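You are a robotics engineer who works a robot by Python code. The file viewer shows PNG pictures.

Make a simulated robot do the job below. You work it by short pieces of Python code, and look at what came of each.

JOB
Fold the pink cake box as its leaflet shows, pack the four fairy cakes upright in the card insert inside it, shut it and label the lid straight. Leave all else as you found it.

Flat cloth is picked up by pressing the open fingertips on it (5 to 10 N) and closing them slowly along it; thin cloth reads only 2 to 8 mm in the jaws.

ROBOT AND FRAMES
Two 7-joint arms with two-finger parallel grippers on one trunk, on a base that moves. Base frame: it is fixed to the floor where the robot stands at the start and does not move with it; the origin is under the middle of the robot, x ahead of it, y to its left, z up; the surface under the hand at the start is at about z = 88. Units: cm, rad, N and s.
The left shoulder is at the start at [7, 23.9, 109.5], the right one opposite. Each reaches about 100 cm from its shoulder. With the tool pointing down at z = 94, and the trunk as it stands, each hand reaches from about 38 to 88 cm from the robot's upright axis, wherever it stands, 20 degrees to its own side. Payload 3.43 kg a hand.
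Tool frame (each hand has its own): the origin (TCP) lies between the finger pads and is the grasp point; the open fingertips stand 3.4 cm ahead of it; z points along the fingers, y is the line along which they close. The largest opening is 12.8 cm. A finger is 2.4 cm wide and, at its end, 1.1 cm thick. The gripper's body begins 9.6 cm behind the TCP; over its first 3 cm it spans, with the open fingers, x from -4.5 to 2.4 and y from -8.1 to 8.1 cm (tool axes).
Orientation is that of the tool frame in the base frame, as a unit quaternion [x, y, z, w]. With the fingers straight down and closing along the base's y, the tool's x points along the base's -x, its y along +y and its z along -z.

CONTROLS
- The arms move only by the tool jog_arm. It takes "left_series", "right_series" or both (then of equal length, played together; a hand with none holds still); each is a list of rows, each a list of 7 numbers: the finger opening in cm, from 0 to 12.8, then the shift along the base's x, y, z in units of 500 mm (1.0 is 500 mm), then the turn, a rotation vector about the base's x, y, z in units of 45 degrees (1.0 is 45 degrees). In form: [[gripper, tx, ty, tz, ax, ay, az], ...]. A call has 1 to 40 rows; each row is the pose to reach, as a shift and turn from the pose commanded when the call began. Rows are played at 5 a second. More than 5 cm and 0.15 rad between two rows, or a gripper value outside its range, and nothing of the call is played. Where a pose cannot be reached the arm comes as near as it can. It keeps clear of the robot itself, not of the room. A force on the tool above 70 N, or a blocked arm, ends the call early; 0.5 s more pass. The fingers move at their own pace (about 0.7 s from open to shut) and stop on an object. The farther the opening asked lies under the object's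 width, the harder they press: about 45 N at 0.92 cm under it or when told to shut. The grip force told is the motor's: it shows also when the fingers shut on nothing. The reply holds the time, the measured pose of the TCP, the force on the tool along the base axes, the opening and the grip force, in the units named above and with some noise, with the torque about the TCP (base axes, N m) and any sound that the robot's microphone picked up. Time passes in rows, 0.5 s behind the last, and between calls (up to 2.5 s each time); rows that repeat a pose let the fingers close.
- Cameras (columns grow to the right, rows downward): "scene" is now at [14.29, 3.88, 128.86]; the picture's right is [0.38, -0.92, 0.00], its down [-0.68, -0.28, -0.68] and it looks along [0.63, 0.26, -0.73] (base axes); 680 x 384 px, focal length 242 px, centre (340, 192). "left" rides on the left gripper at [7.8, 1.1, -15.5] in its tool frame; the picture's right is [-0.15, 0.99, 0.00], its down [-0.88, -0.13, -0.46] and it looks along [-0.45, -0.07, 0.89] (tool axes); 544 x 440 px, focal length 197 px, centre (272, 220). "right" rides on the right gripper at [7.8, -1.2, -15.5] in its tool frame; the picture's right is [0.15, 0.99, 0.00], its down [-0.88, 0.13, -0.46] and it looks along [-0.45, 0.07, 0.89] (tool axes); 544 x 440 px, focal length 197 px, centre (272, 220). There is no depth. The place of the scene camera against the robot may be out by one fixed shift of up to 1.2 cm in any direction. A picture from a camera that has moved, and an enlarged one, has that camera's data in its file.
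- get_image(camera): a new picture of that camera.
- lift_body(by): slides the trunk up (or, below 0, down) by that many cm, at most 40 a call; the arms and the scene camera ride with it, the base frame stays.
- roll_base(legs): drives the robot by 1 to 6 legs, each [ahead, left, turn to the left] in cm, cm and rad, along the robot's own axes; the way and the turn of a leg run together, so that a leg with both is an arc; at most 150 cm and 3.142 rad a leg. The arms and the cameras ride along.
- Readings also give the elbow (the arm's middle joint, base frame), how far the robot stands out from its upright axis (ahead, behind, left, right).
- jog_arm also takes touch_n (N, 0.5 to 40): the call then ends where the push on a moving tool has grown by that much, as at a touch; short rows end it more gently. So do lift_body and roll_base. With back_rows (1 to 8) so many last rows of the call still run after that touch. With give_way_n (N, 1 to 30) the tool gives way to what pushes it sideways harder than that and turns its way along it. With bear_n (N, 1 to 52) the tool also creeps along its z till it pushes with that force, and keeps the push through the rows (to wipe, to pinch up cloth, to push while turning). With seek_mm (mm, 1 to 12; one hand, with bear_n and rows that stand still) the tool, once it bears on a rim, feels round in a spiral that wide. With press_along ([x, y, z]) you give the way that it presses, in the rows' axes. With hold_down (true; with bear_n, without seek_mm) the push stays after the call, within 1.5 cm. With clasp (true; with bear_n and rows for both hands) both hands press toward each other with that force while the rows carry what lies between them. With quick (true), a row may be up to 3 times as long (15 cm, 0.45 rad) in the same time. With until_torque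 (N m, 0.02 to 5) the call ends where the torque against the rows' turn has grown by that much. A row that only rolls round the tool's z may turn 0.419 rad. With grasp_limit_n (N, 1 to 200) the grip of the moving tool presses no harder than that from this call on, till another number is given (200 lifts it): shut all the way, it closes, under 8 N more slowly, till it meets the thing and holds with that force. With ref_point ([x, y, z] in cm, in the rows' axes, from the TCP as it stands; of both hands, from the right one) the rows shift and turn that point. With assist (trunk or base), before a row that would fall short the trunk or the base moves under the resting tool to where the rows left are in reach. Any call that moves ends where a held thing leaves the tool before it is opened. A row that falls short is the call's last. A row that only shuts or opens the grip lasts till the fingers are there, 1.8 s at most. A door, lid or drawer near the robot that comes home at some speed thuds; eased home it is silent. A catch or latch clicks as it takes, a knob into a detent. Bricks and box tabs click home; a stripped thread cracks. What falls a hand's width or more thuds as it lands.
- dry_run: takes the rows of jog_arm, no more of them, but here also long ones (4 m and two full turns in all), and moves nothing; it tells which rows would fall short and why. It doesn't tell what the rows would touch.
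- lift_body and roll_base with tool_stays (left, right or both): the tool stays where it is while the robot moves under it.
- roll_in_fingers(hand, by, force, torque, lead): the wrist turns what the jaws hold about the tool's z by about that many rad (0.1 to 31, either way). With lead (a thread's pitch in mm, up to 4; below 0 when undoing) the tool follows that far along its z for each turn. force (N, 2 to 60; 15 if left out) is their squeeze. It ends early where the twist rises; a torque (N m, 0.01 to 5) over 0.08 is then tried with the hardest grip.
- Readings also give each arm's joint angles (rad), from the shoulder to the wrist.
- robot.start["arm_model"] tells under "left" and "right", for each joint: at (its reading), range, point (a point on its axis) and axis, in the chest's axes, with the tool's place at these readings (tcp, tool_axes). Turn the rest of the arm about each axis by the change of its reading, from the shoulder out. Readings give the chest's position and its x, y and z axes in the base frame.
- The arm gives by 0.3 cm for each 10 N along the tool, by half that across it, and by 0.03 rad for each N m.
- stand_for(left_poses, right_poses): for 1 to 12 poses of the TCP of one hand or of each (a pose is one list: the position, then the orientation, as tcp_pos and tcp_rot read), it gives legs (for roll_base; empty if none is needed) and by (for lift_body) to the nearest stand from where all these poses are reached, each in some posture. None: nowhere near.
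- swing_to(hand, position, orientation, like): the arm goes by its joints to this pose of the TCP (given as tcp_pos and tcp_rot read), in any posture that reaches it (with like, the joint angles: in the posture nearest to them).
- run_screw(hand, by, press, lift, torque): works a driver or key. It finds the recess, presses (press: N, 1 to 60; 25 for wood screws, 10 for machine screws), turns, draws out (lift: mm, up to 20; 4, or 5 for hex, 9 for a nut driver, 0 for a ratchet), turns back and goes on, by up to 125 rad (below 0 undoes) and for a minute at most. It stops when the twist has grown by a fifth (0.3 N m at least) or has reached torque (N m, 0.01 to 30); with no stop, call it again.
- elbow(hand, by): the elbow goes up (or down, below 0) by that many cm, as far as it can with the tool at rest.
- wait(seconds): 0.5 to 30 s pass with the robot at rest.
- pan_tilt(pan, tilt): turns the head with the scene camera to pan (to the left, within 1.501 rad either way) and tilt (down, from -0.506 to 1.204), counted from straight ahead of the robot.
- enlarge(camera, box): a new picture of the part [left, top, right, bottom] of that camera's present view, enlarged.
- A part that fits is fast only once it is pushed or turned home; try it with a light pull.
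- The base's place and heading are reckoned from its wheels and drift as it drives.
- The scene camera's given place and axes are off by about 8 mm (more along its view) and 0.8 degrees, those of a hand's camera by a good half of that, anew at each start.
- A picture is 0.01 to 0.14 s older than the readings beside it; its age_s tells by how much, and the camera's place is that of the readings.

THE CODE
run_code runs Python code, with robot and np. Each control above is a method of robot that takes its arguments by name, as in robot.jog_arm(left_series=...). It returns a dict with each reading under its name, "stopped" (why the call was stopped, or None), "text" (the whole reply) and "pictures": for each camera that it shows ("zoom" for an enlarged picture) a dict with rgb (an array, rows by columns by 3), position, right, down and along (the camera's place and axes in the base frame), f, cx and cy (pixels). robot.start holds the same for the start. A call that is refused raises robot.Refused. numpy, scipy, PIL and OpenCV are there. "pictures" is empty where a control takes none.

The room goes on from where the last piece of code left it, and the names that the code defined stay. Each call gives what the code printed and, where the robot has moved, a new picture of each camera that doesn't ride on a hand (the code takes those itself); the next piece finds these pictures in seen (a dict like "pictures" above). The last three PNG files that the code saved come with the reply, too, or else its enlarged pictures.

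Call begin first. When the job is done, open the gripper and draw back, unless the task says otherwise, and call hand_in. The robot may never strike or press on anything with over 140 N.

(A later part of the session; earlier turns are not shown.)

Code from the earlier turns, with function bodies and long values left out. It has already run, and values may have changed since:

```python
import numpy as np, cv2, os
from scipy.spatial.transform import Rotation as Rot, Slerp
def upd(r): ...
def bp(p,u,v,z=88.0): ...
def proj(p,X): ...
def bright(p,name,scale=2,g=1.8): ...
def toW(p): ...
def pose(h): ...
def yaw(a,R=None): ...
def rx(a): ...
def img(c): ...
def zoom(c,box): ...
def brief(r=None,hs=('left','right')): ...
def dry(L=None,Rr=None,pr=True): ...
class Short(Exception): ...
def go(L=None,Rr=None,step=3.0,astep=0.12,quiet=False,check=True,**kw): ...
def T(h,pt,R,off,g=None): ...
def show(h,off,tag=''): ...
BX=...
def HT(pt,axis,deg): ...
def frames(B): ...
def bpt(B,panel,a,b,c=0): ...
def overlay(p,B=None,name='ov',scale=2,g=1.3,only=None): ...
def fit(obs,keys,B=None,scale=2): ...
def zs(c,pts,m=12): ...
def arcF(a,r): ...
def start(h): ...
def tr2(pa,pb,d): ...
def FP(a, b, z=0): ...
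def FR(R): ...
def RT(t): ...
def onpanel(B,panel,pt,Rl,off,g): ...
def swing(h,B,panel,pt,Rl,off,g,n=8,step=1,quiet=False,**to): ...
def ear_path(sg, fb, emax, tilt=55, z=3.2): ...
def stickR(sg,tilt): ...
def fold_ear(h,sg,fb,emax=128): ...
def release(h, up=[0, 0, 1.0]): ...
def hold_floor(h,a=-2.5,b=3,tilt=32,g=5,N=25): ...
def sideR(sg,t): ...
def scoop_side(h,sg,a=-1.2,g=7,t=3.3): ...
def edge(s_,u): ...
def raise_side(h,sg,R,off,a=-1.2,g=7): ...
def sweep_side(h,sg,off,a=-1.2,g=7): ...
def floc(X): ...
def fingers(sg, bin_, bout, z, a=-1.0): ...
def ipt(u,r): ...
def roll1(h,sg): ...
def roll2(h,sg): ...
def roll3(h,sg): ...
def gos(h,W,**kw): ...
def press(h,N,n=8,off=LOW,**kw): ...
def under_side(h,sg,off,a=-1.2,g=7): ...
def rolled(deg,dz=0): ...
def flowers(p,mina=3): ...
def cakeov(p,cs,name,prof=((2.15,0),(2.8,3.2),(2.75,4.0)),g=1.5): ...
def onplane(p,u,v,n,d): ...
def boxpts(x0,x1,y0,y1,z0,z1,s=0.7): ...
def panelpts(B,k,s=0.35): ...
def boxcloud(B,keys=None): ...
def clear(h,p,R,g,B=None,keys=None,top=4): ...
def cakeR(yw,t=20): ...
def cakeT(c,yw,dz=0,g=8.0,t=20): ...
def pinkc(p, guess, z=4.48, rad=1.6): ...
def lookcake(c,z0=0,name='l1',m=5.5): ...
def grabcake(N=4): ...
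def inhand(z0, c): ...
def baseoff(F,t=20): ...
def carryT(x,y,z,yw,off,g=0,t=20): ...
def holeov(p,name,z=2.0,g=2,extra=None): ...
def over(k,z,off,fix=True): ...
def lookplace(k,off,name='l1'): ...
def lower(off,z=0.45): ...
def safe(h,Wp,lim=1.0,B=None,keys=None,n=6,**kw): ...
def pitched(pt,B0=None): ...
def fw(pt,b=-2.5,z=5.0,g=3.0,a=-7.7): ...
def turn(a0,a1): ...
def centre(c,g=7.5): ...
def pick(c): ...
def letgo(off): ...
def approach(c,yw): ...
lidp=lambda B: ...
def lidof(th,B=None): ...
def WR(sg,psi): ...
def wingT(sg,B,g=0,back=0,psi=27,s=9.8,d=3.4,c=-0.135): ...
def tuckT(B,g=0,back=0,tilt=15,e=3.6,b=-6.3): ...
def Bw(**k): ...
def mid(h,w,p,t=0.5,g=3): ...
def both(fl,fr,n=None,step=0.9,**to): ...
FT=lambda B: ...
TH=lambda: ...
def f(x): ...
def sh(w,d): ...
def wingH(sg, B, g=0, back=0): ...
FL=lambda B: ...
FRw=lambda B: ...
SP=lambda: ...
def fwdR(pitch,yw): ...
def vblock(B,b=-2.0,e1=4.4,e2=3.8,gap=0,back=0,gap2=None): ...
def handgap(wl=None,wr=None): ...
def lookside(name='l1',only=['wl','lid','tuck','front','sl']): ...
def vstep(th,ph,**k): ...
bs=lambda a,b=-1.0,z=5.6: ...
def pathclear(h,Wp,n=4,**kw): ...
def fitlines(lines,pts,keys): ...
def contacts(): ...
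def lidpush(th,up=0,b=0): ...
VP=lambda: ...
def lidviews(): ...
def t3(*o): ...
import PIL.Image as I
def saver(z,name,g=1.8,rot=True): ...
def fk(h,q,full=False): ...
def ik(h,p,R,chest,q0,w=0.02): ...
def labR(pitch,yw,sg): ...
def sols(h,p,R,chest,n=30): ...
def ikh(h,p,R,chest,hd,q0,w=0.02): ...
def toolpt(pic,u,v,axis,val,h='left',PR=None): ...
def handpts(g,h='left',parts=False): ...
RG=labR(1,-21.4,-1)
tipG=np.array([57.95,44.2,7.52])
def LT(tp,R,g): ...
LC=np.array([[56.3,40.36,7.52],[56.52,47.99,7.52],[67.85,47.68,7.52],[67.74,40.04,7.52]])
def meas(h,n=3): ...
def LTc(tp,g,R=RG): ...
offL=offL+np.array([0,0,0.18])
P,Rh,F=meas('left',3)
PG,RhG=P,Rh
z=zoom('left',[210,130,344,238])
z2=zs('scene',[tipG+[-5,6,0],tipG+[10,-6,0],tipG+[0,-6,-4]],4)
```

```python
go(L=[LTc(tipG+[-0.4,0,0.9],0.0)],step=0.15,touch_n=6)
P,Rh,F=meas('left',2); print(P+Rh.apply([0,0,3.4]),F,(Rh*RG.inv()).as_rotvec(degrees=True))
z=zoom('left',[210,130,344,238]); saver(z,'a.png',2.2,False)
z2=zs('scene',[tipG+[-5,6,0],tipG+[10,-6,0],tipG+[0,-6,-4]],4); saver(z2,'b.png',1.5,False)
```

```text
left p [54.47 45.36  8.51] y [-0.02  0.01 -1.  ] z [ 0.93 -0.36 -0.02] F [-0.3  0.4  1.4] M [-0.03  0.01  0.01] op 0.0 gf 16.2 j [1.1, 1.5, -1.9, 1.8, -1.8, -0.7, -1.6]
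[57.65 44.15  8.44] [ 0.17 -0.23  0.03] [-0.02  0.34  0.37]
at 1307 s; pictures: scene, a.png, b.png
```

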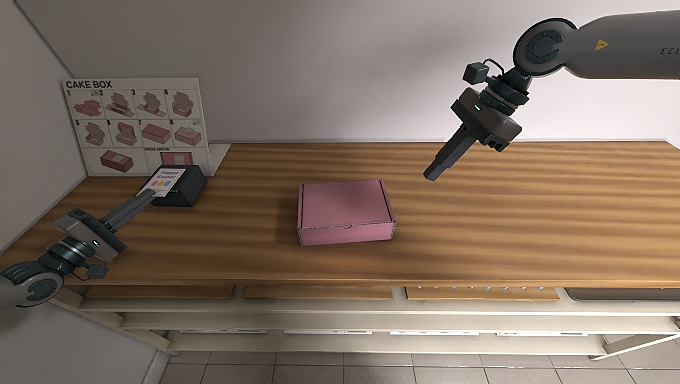

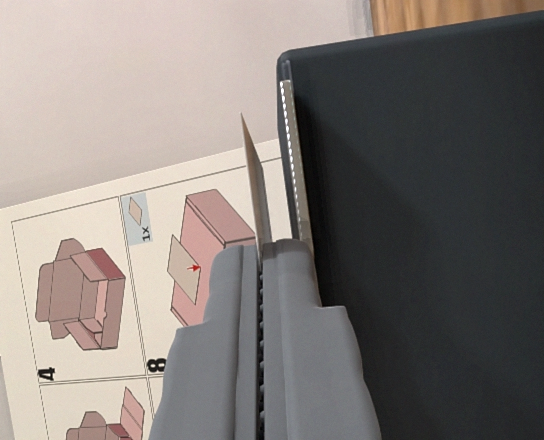

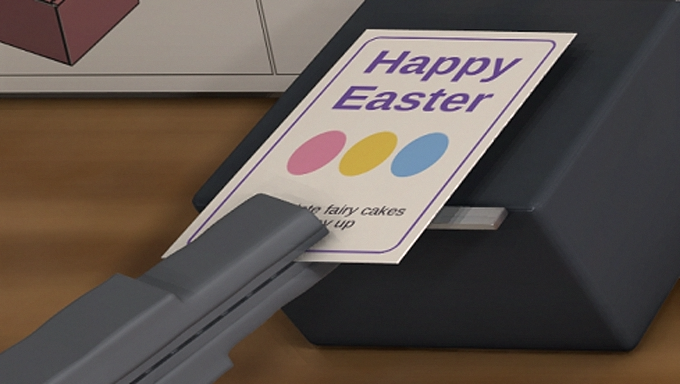

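```python
go(L=[LTc(tipG+[-2,0,4],0.0),LTc(tipG+[-3,-3,9],0.0)],step=1.0)
r=robot.roll_base(legs=[[-7.4,-15.7,0]]); upd(r); C={'left':None,'right':None}
print(r['stopped'],toW(np.array(r['chest position'])), r['robot x, y, heading'], r['stands out']); brief(r)
P,Rh=pose('left')
z2=zs('scene',[P+[-5,8,0],P+[16,-8,0],P+[0,-8,-4]],4); saver(z2,'b.png',1.5,False)
```

```text
left p [51.82 42.47 16.61] y [-0.02  0.01 -1.  ] z [ 0.93 -0.36 -0.02] F [ 0.2 -0.5  0.9] M [-0.01 -0.02  0.04] op 0.0 gf 16.3 j [1.2, 1.7, -1.8, 2.0, -1.7, -0.5, -1.7]
None [-11.04 -22.31  35.9 ] [-2.1, -42.29, 0.243] [63.7, 29.9, 73.9, 62.8]
left p [44.08 26.87 16.5 ] y [-0.02  0.01 -1.  ] z [ 0.93 -0.36 -0.02] F [-0.5  0.6 -1.3] M [0.01 0.03 0.  ] op 0.0 gf 16.7 j [1.2, 1.7, -1.8, 2.0, -1.7, -0.5, -1.7]
right p [ 45.1  -42.01  20.98] y [1.  0.1 0. ] z [-0.04  0.42 -0.91] F [-0.6  0.1 -0.4] M [-0.02 -0.01 -0.05] op 0.0 gf 32.1 j [2.0, 0.9, -2.0, 1.9, -1.0, 1.1, -0.8]
at 1312 s; pictures: scene, b.png
```

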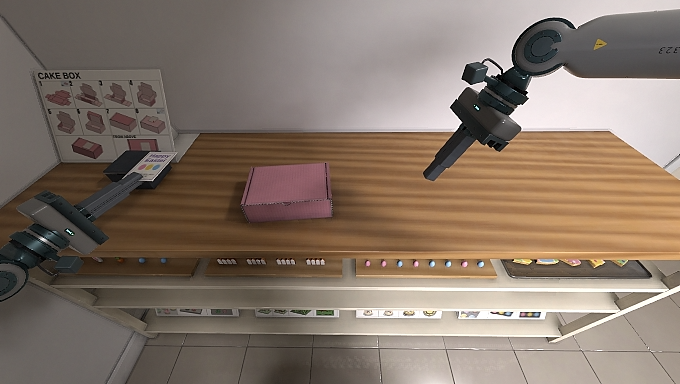

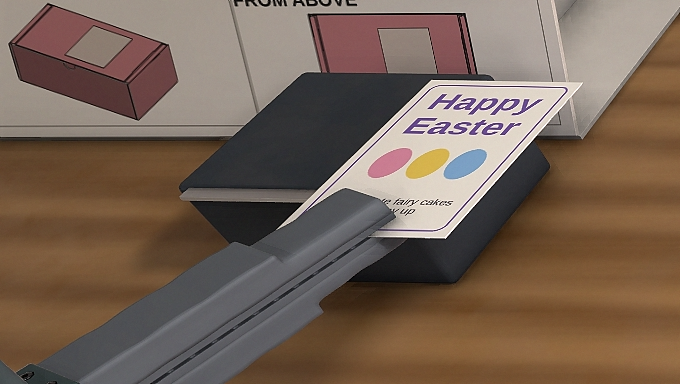

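```python
LCt=RhG.inv().apply(LC-PG); LCt[:,1]=0; print(LCt)
RRv=FR(rx(25)*yaw(-90))
safe('right',[([50,-30,20],RRv,0),([55.5,-19,15],RRv,0)],lim=2)
p=img('right'); pr1=p; bright(p,'r',2,1.2)
overlay(p,Bw(th=0) if False else BX,'ov')
```

```text
[[ 4.38  0.    3.16]
 [-2.82  0.    0.63]
 [-6.59  0.   11.32]
 [ 0.59  0.   13.95]]
clear [(13.1, 'f+', 'sr'), (3.9, 'f+', 'sr')]
right p [ 55.5  -18.94  15.07] y [ 1.   0.1 -0. ] z [-0.04  0.42 -0.91] F [-0.2 -0.1  0.1] M [0.   0.06 0.04] op 0.0 gf 31.6 j [1.8, 0.3, -2.0, 1.4, -1.0, 1.0, -0.8]
at 1315 s; pictures: scene, r.png, ov.png
```

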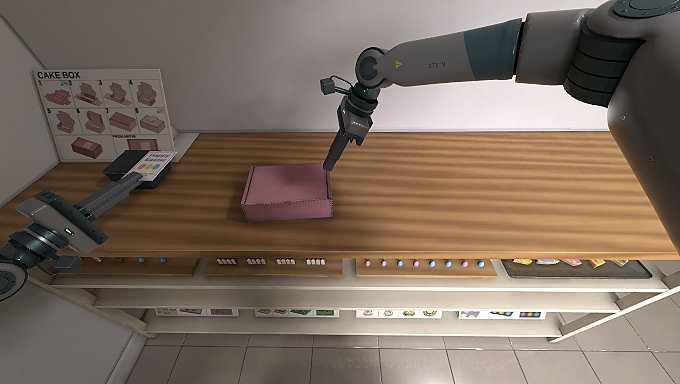

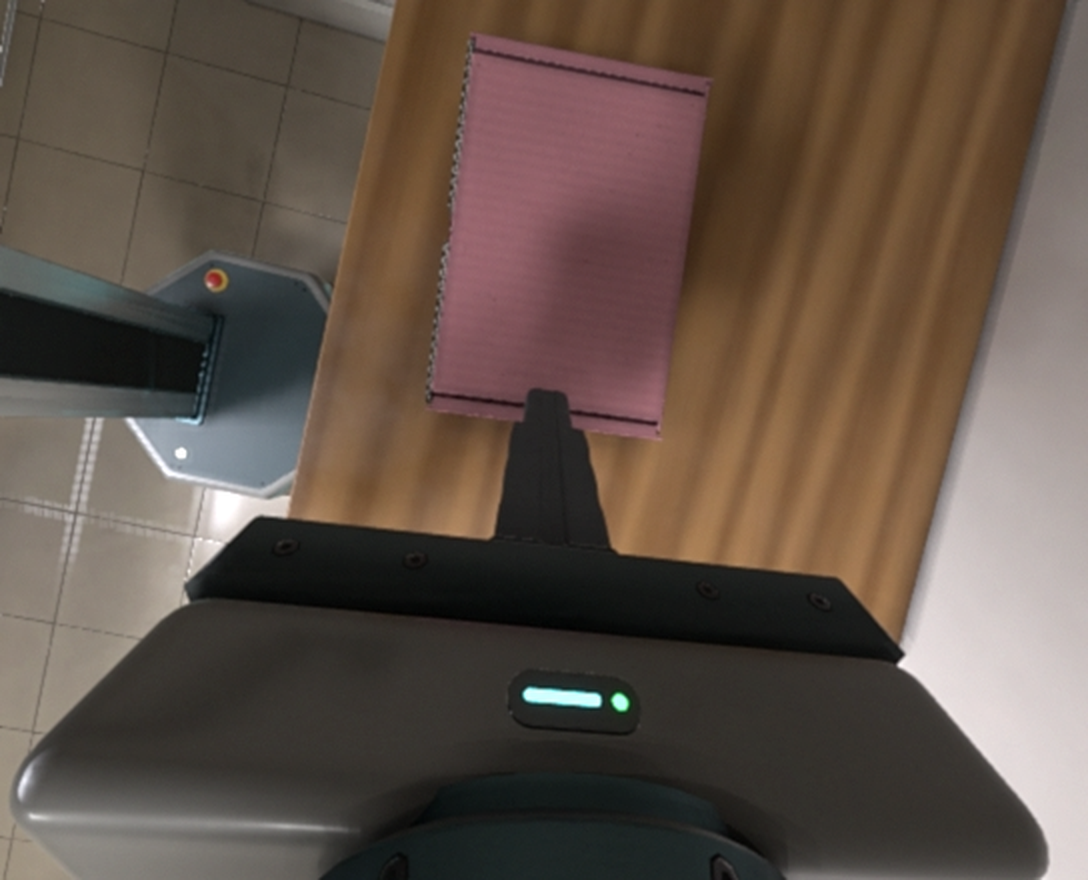

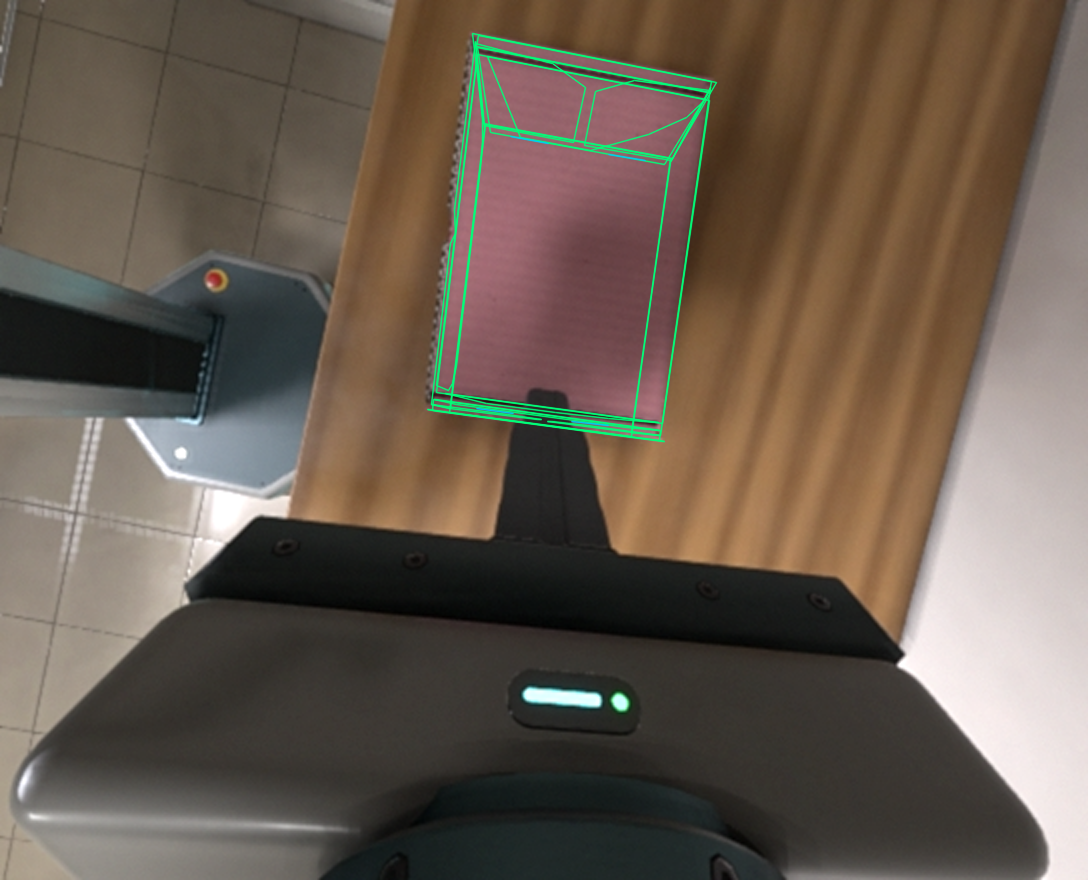

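```python
for (u,v) in [(470,33),(713,78),(660,438),(426,408)]:
    print(floc(bp(pr1,u/2,v/2,7.6)))
def labframe(LCt):
    u=((LCt[2]+LCt[3])-(LCt[0]+LCt[1]))/2; v=((LCt[1]+LCt[2])-(LCt[0]+LCt[3]))/2
    u/=np.linalg.norm(u); v-=u*(u@v); v/=np.linalg.norm(v)
    return LCt.mean(0),Rot.from_matrix(np.array([u,v,np.cross(u,v)]).T)
cL,RLt=labframe(LCt); HL=5.7; HW=3.815
def labT(a,b,zfar,tilt,dyaw=0,g=0.0,roll=0):
    # (a,b): where the label's centre will be once it lies flat; far edge at height zfar
    Rw=Rot.from_euler('z',BX['yaw']+dyaw,degrees=True)*Rot.from_euler('y',tilt,degrees=True)*Rot.from_euler('x',roll,degrees=True)
    far=FP(a,b,zfar)+Rot.from_euler('z',BX['yaw']+dyaw,degrees=True).apply([HL,0,0])
    Rt=Rw*RLt.inv()
    return (far-Rt.apply(cL+RLt.apply([HL,0,0])),Rt,g)
def labW(P=None,Rh=None):
    if P is None: P,Rh=pose('left')
    return np.array([P+Rh.apply(cL+RLt.apply([s*HL,t*HW,0])) for s,t in((-1,-1),(-1,1),(1,1),(1,-1))])
w=labT(0,-2,7.66,10); print(w[0],w[1].as_matrix()[:,2], [floc(x) for x in labW(w[0],w[1])])
for pt in ([1.2,1.1,3.4],[-1.2,1.1,3.4],[1.2,1.7,-0.6],[-1.2,1.7,-0.6],[2.4,6.8,-9.6],[-4.5,6.8,-9.6],[2.4,6.8,-15]): print(pt,floc(w[0]+w[1].apply(pt)))
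Wp=[labT(-2,22,14,5),labT(0,8,12,10),labT(0,-2,10.7,10)]
print(pathclear('left',Wp)); dry(L=Wp+[w])
print(handgap(wl=Wp[-1]))
```

```text
[-7.93 11.58  7.6 ]
[ 7.55 11.8   7.6 ]
[  7.51 -11.45   7.6 ]
[ -7.84 -11.53   7.6 ]
[47.86 -7.95  9.9 ] [ 0.96 -0.25 -0.16] [array([-5.53, -5.82,  9.64]), array([-5.53,  1.81,  9.64]), array([5.7 , 1.81, 7.66]), array([ 5.7 , -5.82,  7.66])]
[1.2, 1.1, 3.4] [-4.45 -2.9   8.33]
[-1.2, 1.1, 3.4] [-3.67 -0.63  8.19]
[1.2, 1.7, -0.6] [-8.27 -1.57  8.4 ]
[-1.2, 1.7, -0.6] [-7.49  0.7   8.26]
[2.4, 6.8, -9.6] [-17.91   0.29   4.92]
[-4.5, 6.8, -9.6] [-15.65   6.8    4.52]
[2.4, 6.8, -15] [-22.93   2.08   5.8 ]
clear [(9.0, 'body', 'counter'), (5.0, 'f+', 'lid'), (3.7, 'f+', 'lid')]
3.7
every row is in reach
7.4
at 1315 s; pictures: scene
```

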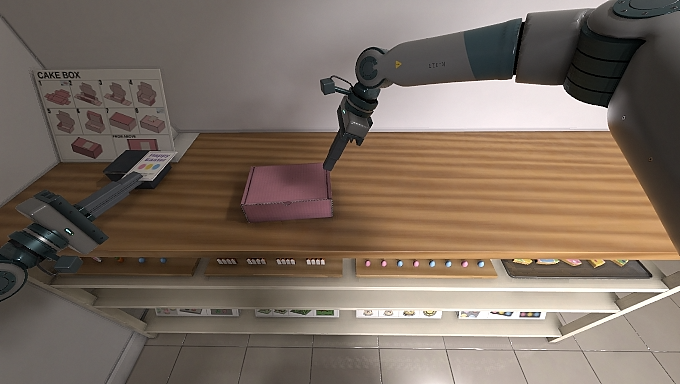

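```python
Wp=[labT(-2,22,14,5),labT(0,8,12,10),labT(-0.15,-1.9,10.7,10)]
safe('left',Wp,lim=2,step=2.0)
P,Rh,F=meas('left',2); print([floc(x) for x in labW(P,Rh)]); print(P-Wp[-1][0],(Rh*Wp[-1][1].inv()).as_rotvec(degrees=True))
LW=labW(P,Rh)
import cv2
def drawlab(z,name,LW,g=1.3,extra=None):
    a=np.clip(z['rgb'].astype(float)*g,0,255).astype(np.uint8).copy()
    a=cv2.resize(a,None,fx=2,fy=2,interpolation=cv2.INTER_CUBIC)
    for X in LW:
        u,v=proj(z,X); cv2.circle(a,(int(round(2*u)),int(round(2*v))),4,(0,255,0),1)
    I.fromarray(a).save(name)
pts=[FP(a,b,7.6) for a in(-8,8) for b in(-12,12)]
zr=zs('right',pts,8); drawlab(zr,'a.png',LW)
zsn=zs('scene',pts+list(LW),8); drawlab(zsn,'b.png',LW)
z=zoom('left',[190,100,374,250]); zl=z; drawlab(z,'c.png',LW,1.6)
```

```text
clear [(9.0, 'body', 'counter'), (5.0, 'f+', 'lid'), (3.7, 'f+', 'lid')]
left p [47.55 -7.77 13.02] y [-0.17 -0.01 -0.99] z [ 0.96 -0.24 -0.16] F [ 0.5 -1.  -0.2] M [-0.   -0.01  0.03] op 0.0 gf 16.0 j [1.3, 0.8, -1.9, 2.4, -0.4, -1.4, -2.9]
[array([-5.84, -5.56, 12.74]), array([-5.85,  2.07, 12.79]), array([ 5.38,  2.1 , 10.86]), array([ 5.4 , -5.53, 10.81])]
[-0.19  0.13  0.09] [ 0.43 -0.21  0.11]
at 1320 s; pictures: scene, a.png, b.png, c.png
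```

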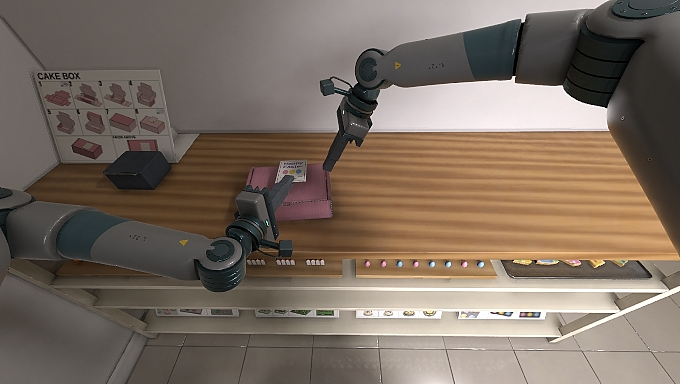

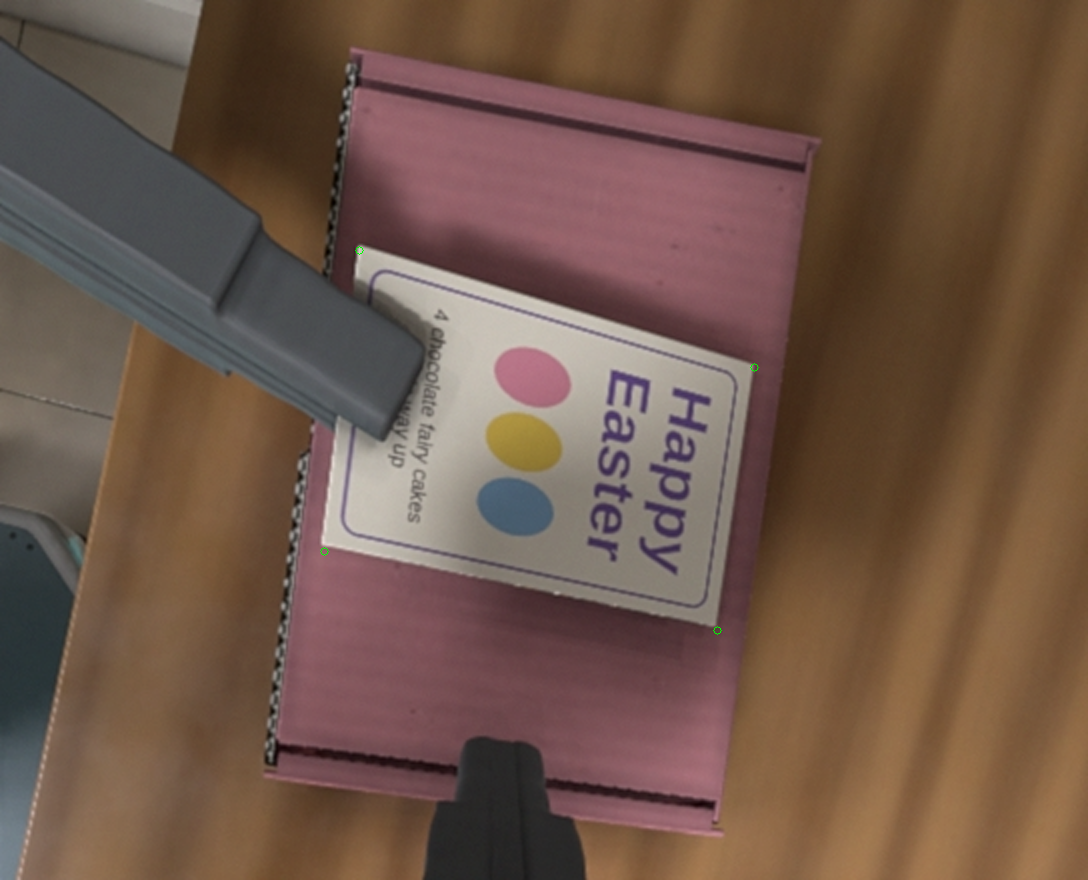

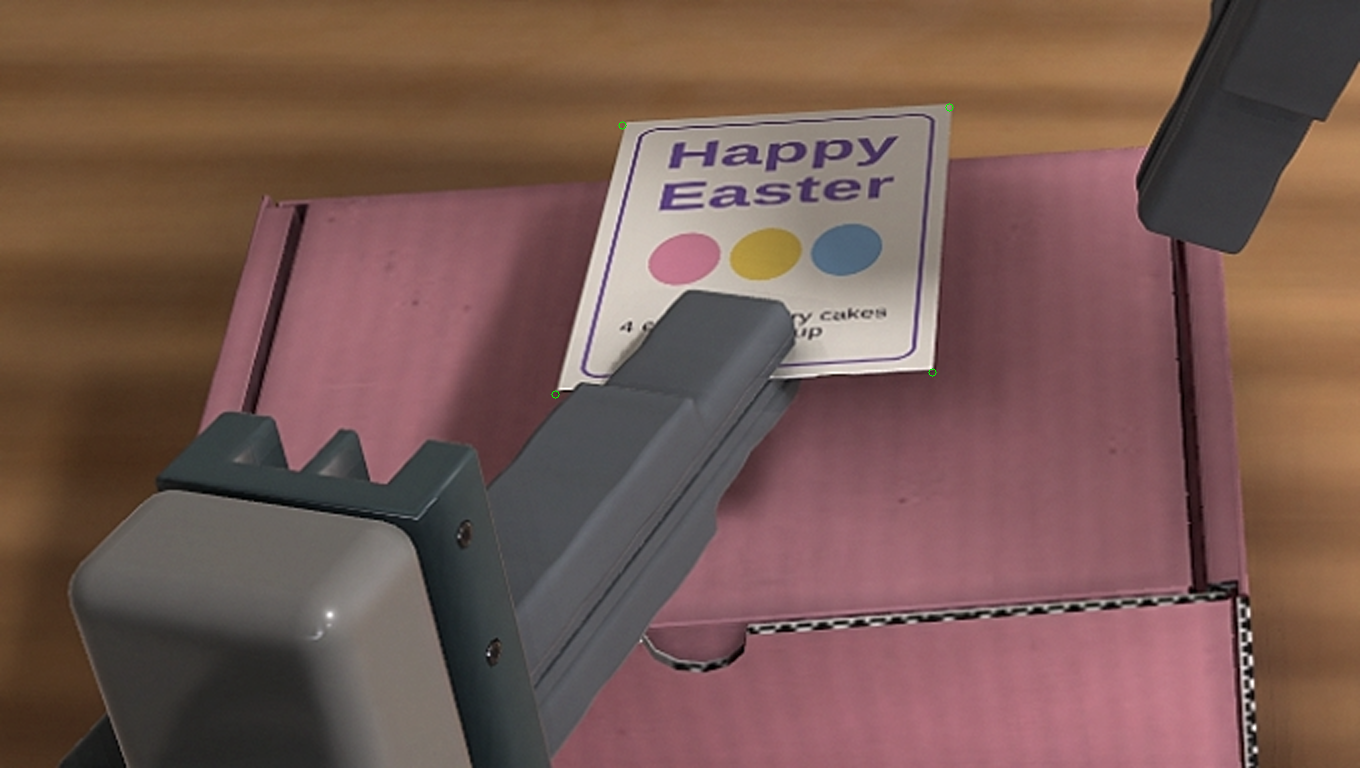

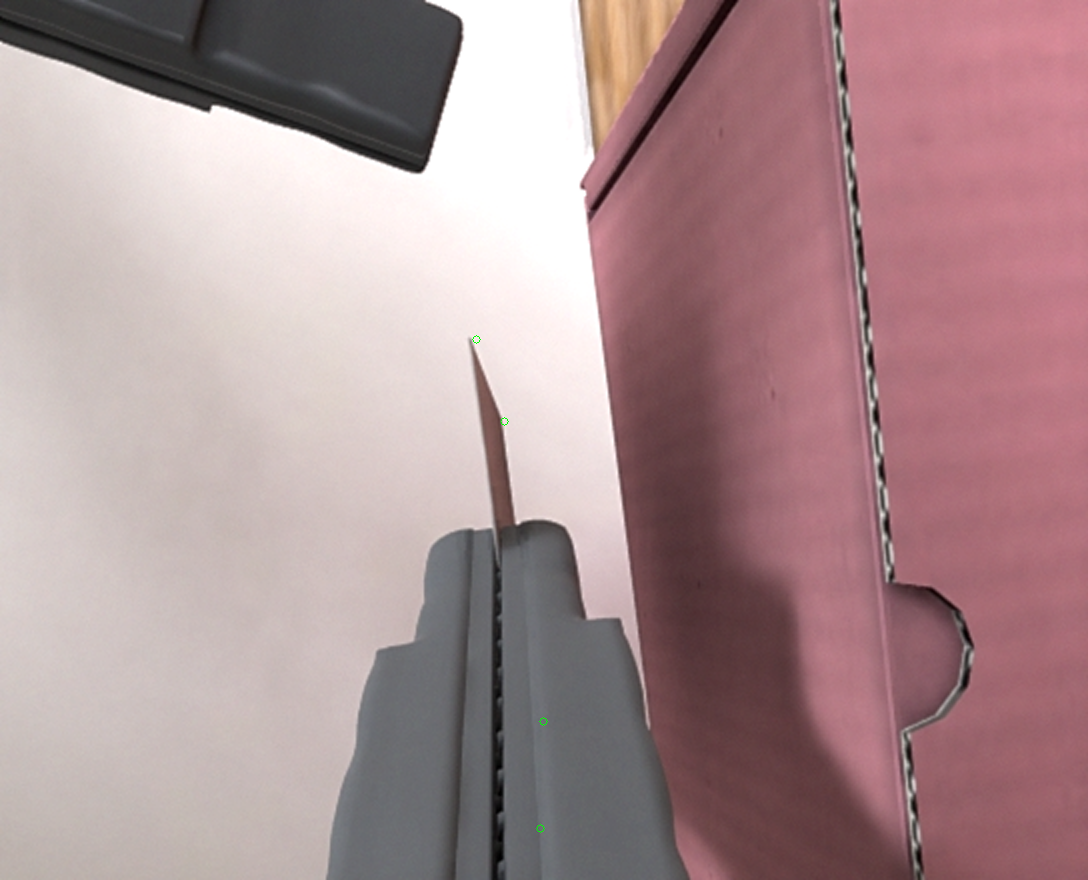

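```python
def rel(z,lab,box,LW,zb=7.6):
    Lb=np.array([floc(bp(z,u/2,v/2,X[2])) for (u,v),X in zip(lab,LW)])
    Bb=np.array([floc(bp(z,u/2,v/2,zb)) for (u,v) in box])
    def cy(Q):
        u=((Q[2]+Q[3])-(Q[0]+Q[1]))/2; v=((Q[1]+Q[2])-(Q[0]+Q[3]))/2
        return Q.mean(0)[:2],round(np.degrees(np.arctan2(u[1],u[0])),2),round(np.degrees(np.arctan2(-v[0],v[1])),2),round(np.linalg.norm(u),2),round(np.linalg.norm(v),2)
    print('label',cy(Lb)); print('box',cy(Bb)); return Lb,Bb
Lb,Bb=rel(zr,[(323,544),(360,245),(753,364),(715,625)],[(264,776),(350,47),(821,138),(722,835)],LW); print(Lb,Bb)
_=rel(zr,[(323,544),(360,245),(753,364),(715,625)],[(277,750),(357,84),(805,167),(715,806)],LW)
```

```text
label (array([-0.27, -1.61]), np.float64(-0.03), np.float64(-0.11), np.float64(11.36), np.float64(7.57))
box (array([-0.15,  0.09]), np.float64(0.31), np.float64(0.14), np.float64(15.51), np.float64(23.22))
[[-5.88 -5.39 12.74]
 [-5.85  2.18 12.79]
 [ 5.33  2.17 10.86]
 [ 5.33 -5.39 10.81]] [[ -7.87 -11.56   7.6 ]
 [ -7.94  11.65   7.6 ]
 [  7.58  11.75   7.6 ]
 [  7.63 -11.49   7.6 ]]
label (array([-0.27, -1.61]), np.float64(-0.03), np.float64(-0.11), np.float64(11.36), np.float64(7.57))
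box (array([-0.18,  0.03]), np.float64(0.54), np.float64(0.11), np.float64(14.78), np.float64(21.26))
at 1320 s; pictures: none, as the robot has not moved
```

```python
LA,LB_,LY=0.05,-2.23,0.35
def lT(z,tilt=10,g=0.0): return labT(LA,LB_,z,tilt,LY,g,roll=-0.4)
go(L=[lT(8.2)],step=0.4,touch_n=2)
P,Rh,F=meas('left',2); LW=labW(P,Rh); print([floc(x) for x in LW],F)
zr=zs('right',pts,8); drawlab(zr,'a.png',LW)
z=zoom('left',[220,130,344,230]); zl=z; drawlab(z,'c.png',LW,1.3)
```

```text
left p [47.84 -8.18 10.65] y [-0.17 -0.02 -0.99] z [ 0.96 -0.24 -0.16] F [0.1 0.3 0.8] M [ 0.03 -0.01  0.02] op 0.0 gf 16.9 j [1.2, 0.8, -1.9, 2.3, -0.5, -1.4, -2.9]
[array([-5.54, -6.04, 10.4 ]), array([-5.61,  1.59, 10.37]), array([5.62, 1.68, 8.41]), array([ 5.69, -5.95,  8.45])] [-0.19 -0.16  0.31]
at 1323 s; pictures: scene, a.png, c.png
```

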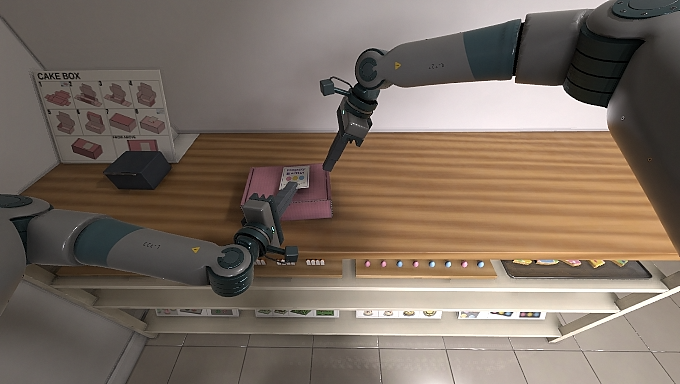

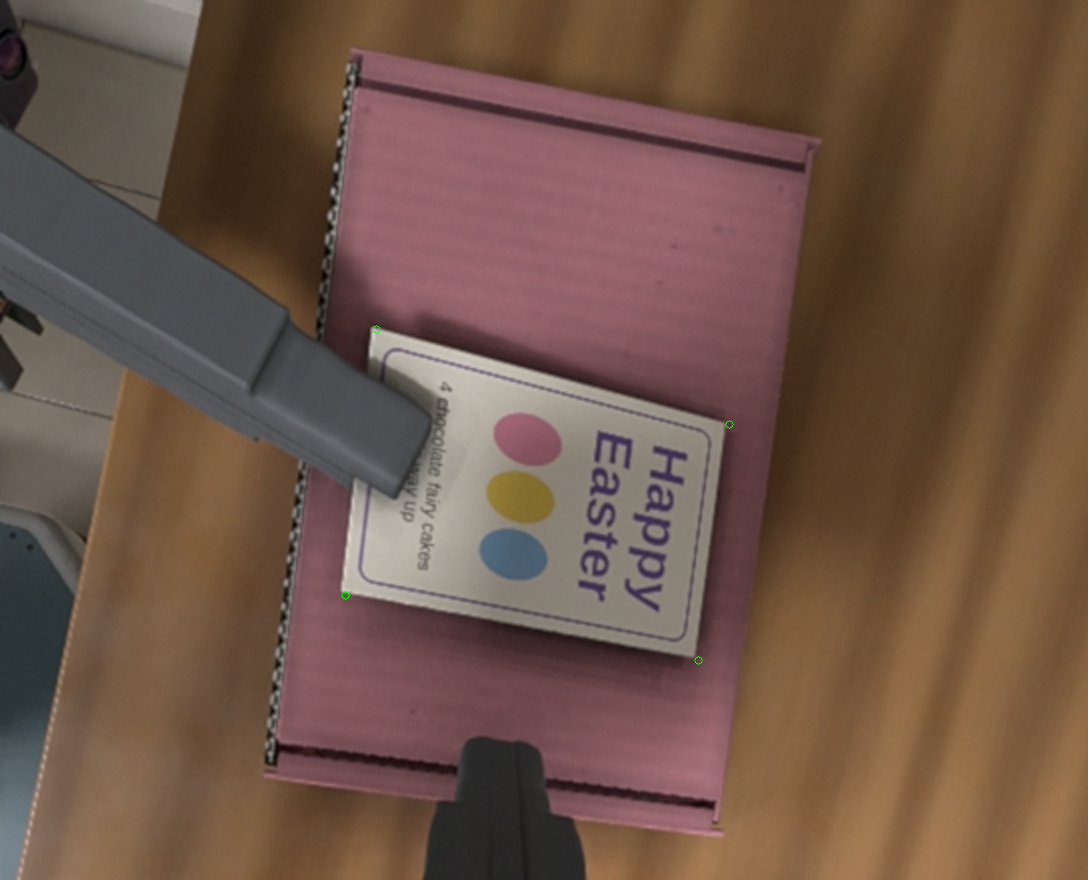

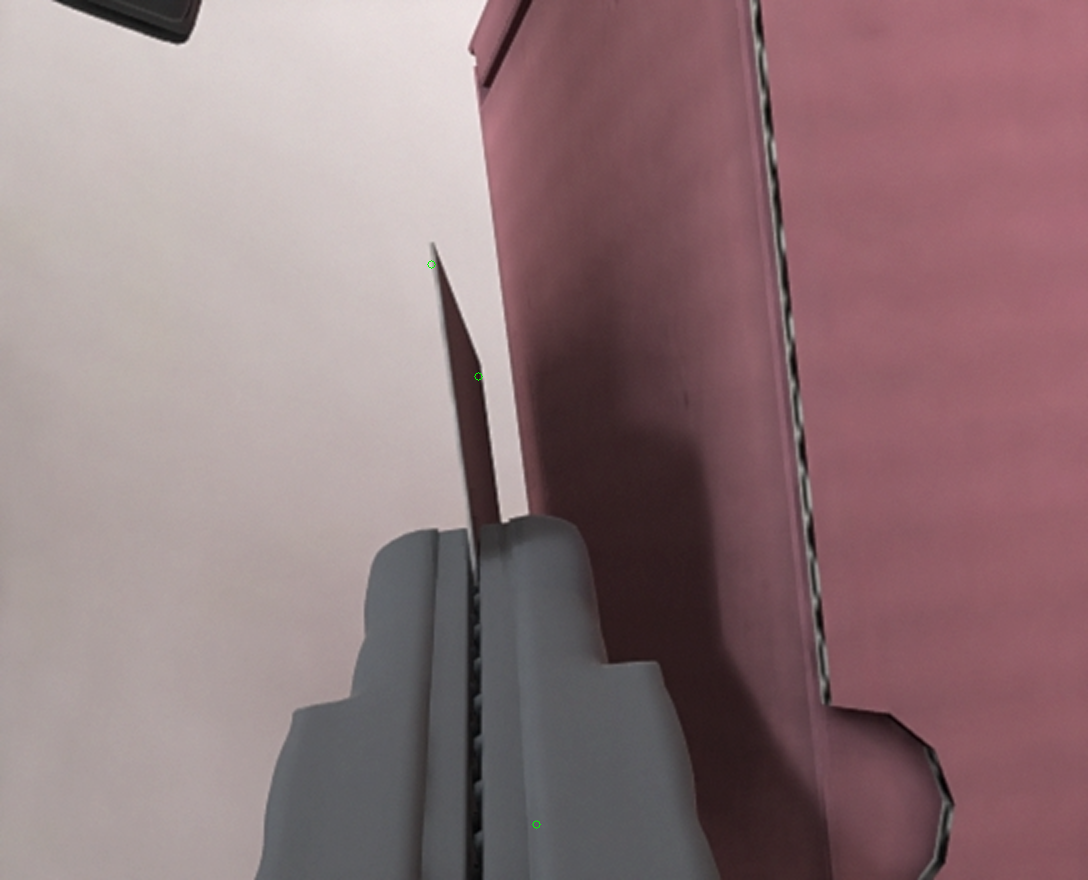

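```python
Lb,Bb=rel(zr,[(341,591),(372,327),(725,423),(695,657)],[(264,776),(350,47),(821,138),(722,835)],LW); print(Lb)
go(L=[lT(7.62)],step=0.15,touch_n=1.5)
P,Rh,F=meas('left',2); LW=labW(P,Rh); print([floc(x) for x in LW],F)
zr=zs('right',pts,8); drawlab(zr,'a.png',LW)
z=zoom('left',[220,130,344,230]); zl=z; drawlab(z,'c.png',LW,1.3)
print([proj(z,FP(5.6,b,7.62))*2 for b in(-5.9,1.7)])
```

```text
label (array([-0.08, -2.12]), np.float64(0.39), np.float64(0.54), np.float64(11.39), np.float64(7.56))
box (array([-0.15,  0.09]), np.float64(0.31), np.float64(0.14), np.float64(15.51), np.float64(23.22))
[[-5.66 -5.94 10.4 ]
 [-5.71  1.63 10.37]
 [ 5.48  1.7   8.41]
 [ 5.57 -5.86  8.45]]
left p [47.94 -8.2  10.05] y [-0.17 -0.02 -0.99] z [ 0.96 -0.24 -0.16] F [ 0.4  0.1 -0.3] M [ 0.05 -0.    0.  ] op 0.0 gf 16.3 j [1.2, 0.8, -2.0, 2.3, -0.5, -1.4, -2.9]
[array([-5.42, -6.07,  9.81]), array([-5.49,  1.56,  9.77]), array([5.74, 1.65, 7.82]), array([ 5.81, -5.98,  7.85])] [0.15 0.09 0.01]
[array([491.2 , 378.09]), array([546.38, 826.71])]
at 1325 s; pictures: scene, a.png, c.png
```

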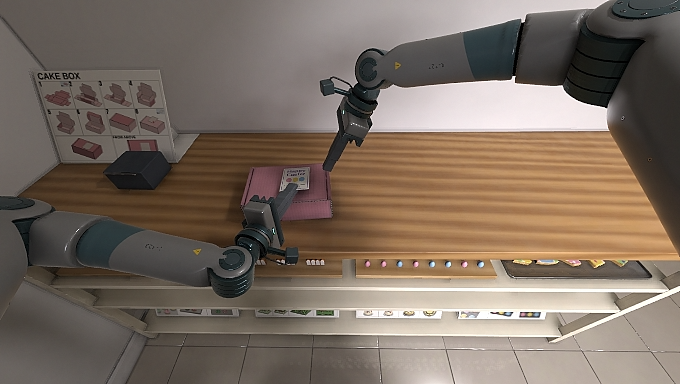

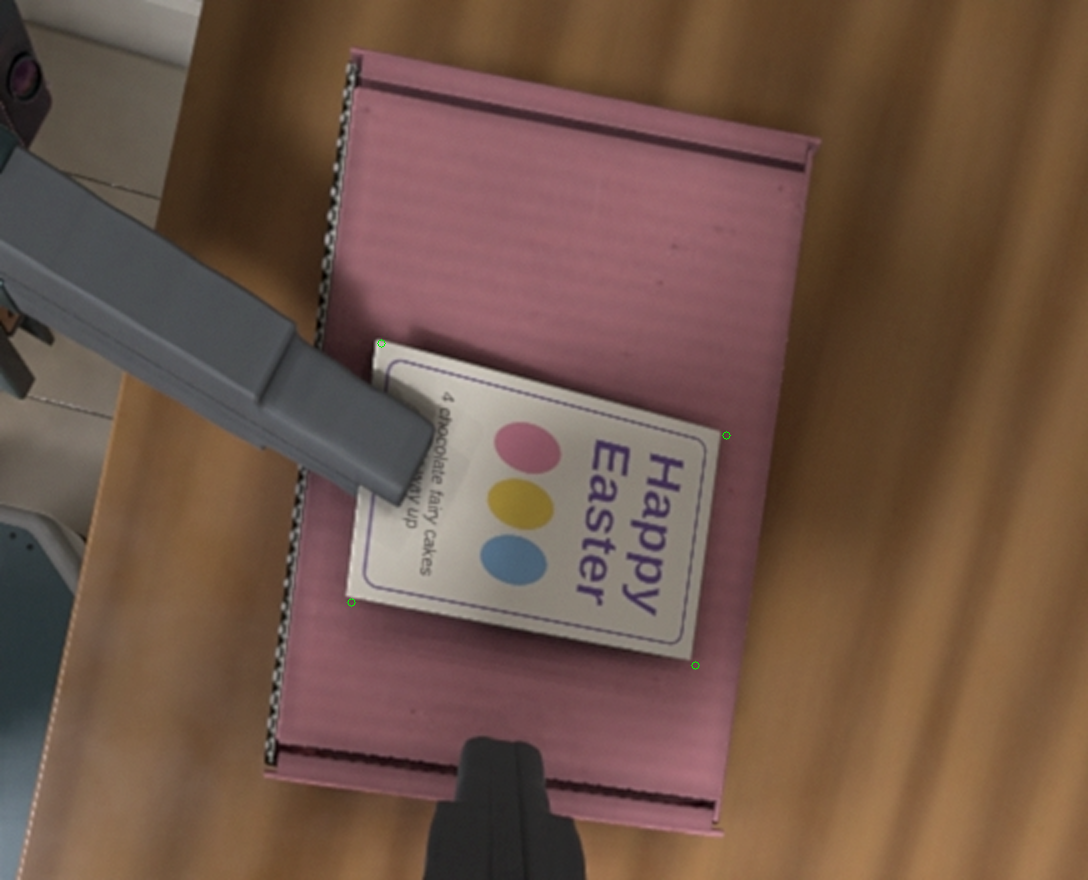

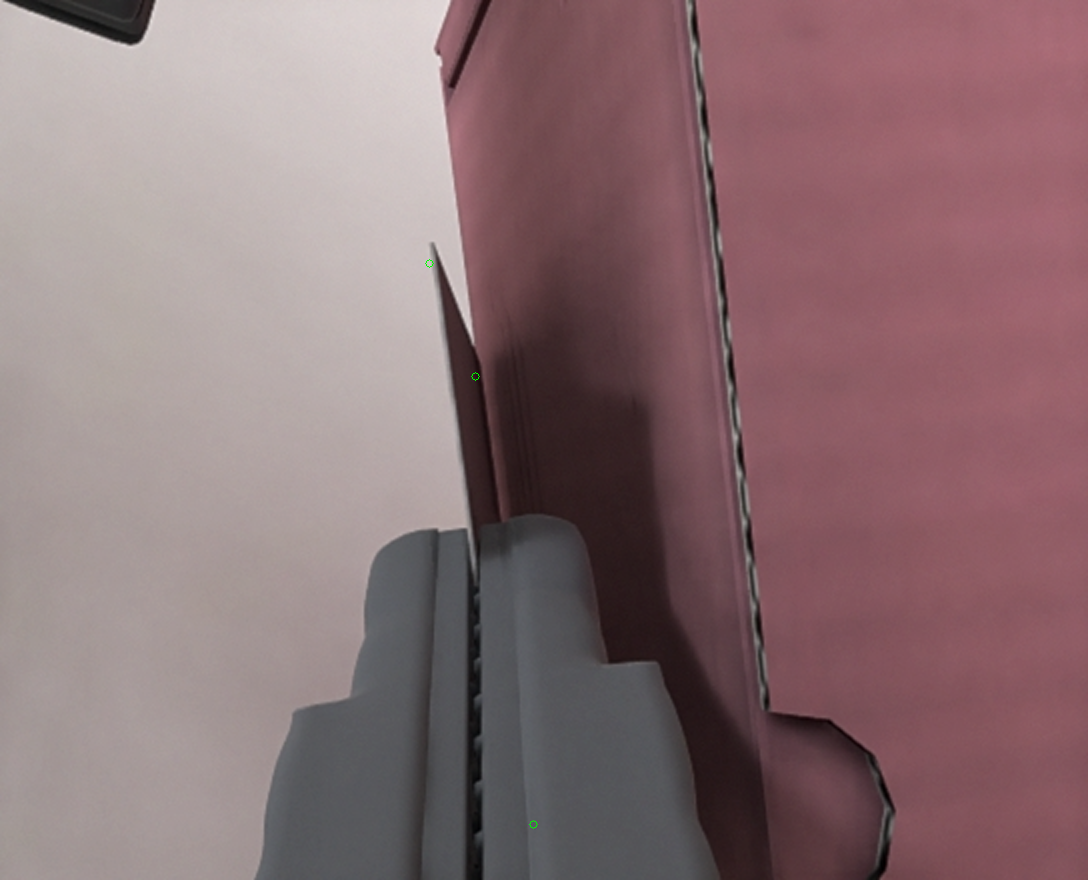

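```python
LA,LB_=-0.1,-2.08
go(L=[lT(7.62),lT(7.42)],step=0.1,touch_n=1.5)
RP=FR(Rot.from_euler('y',-10,degrees=True)*rx(12)*yaw(-90)); print(RP.as_matrix()[:,2], FR(Rot.identity()).inv().apply(RP.as_matrix()[:,2]))
cs=[np.array([sx*1.2,sy*1.0,3.4]) for sx in(-1,1) for sy in(-1,1)]
lo=min(cs,key=lambda c:RP.apply(c)[2]); print(lo,[RP.apply(c-lo) for c in cs])
def rT(a,b,z,R=None,off=None): 
    R=R or RP; off=lo if off is None else off
    return (FP(a,b,z)-R.apply(off),R,0)
Wp=[rT(4.8,-7,12.5),rT(4.8,-2.4,10.5),rT(4.8,-2.4,8.8)]
print([handgap(wr=w) for w in Wp]); dry(Rr=Wp)
safe('right',Wp,lim=0.8,step=1.0)
P,Rh,F=meas('left',1); LW=labW(P,Rh); print([floc(x) for x in LW],F)
zr=zs('right',pts,8); drawlab(zr,'a.png',LW)
z=zoom('left',[220,130,344,230]); zl=z; drawlab(z,'c.png',LW,1.3)
zsn=zs('scene',pts+list(LW),8); drawlab(zsn,'b.png',LW)
```

```text
left p [47.63 -8.03  9.75] y [-0.17 -0.02 -0.99] z [ 0.96 -0.24 -0.16] F [-0.2 -0.5  0.3] M [ 0.06 -0.12  0.03] op 0.0 gf 16.2 j [1.2, 0.8, -2.0, 2.3, -0.5, -1.4, -2.9]
[ 0.15  0.22 -0.96] [ 0.17  0.21 -0.96]
[-1.2 -1.   3.4] [array([0., 0., 0.]), array([1.96, 0.18, 0.35]), array([-0.3 ,  2.33,  0.49]), array([1.66, 2.51, 0.84])]
[9.4, 8.1, 7.5]
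every row is in reach
clear [(4.0, 'f+', 'ir'), (2.9, 'f-', 'lid'), (1.2, 'f-', 'lid')]
right p [60.13 -8.1  12.36] y [0.98 0.09 0.17] z [ 0.15  0.22 -0.96] F [-0.7 -0.2  0.4] M [-0.02 -0.01  0.02] op 0.0 gf 31.5 j [1.8, -0.1, -2.1, 1.1, -1.1, 1.0, -0.6]
[array([-5.72, -5.87,  9.51]), array([-5.78,  1.76,  9.47]), array([5.46, 1.83, 7.54]), array([ 5.51, -5.8 ,  7.58])] [-0.15  0.3   0.5 ]
at 1331 s; pictures: scene, a.png, c.png, b.png
```

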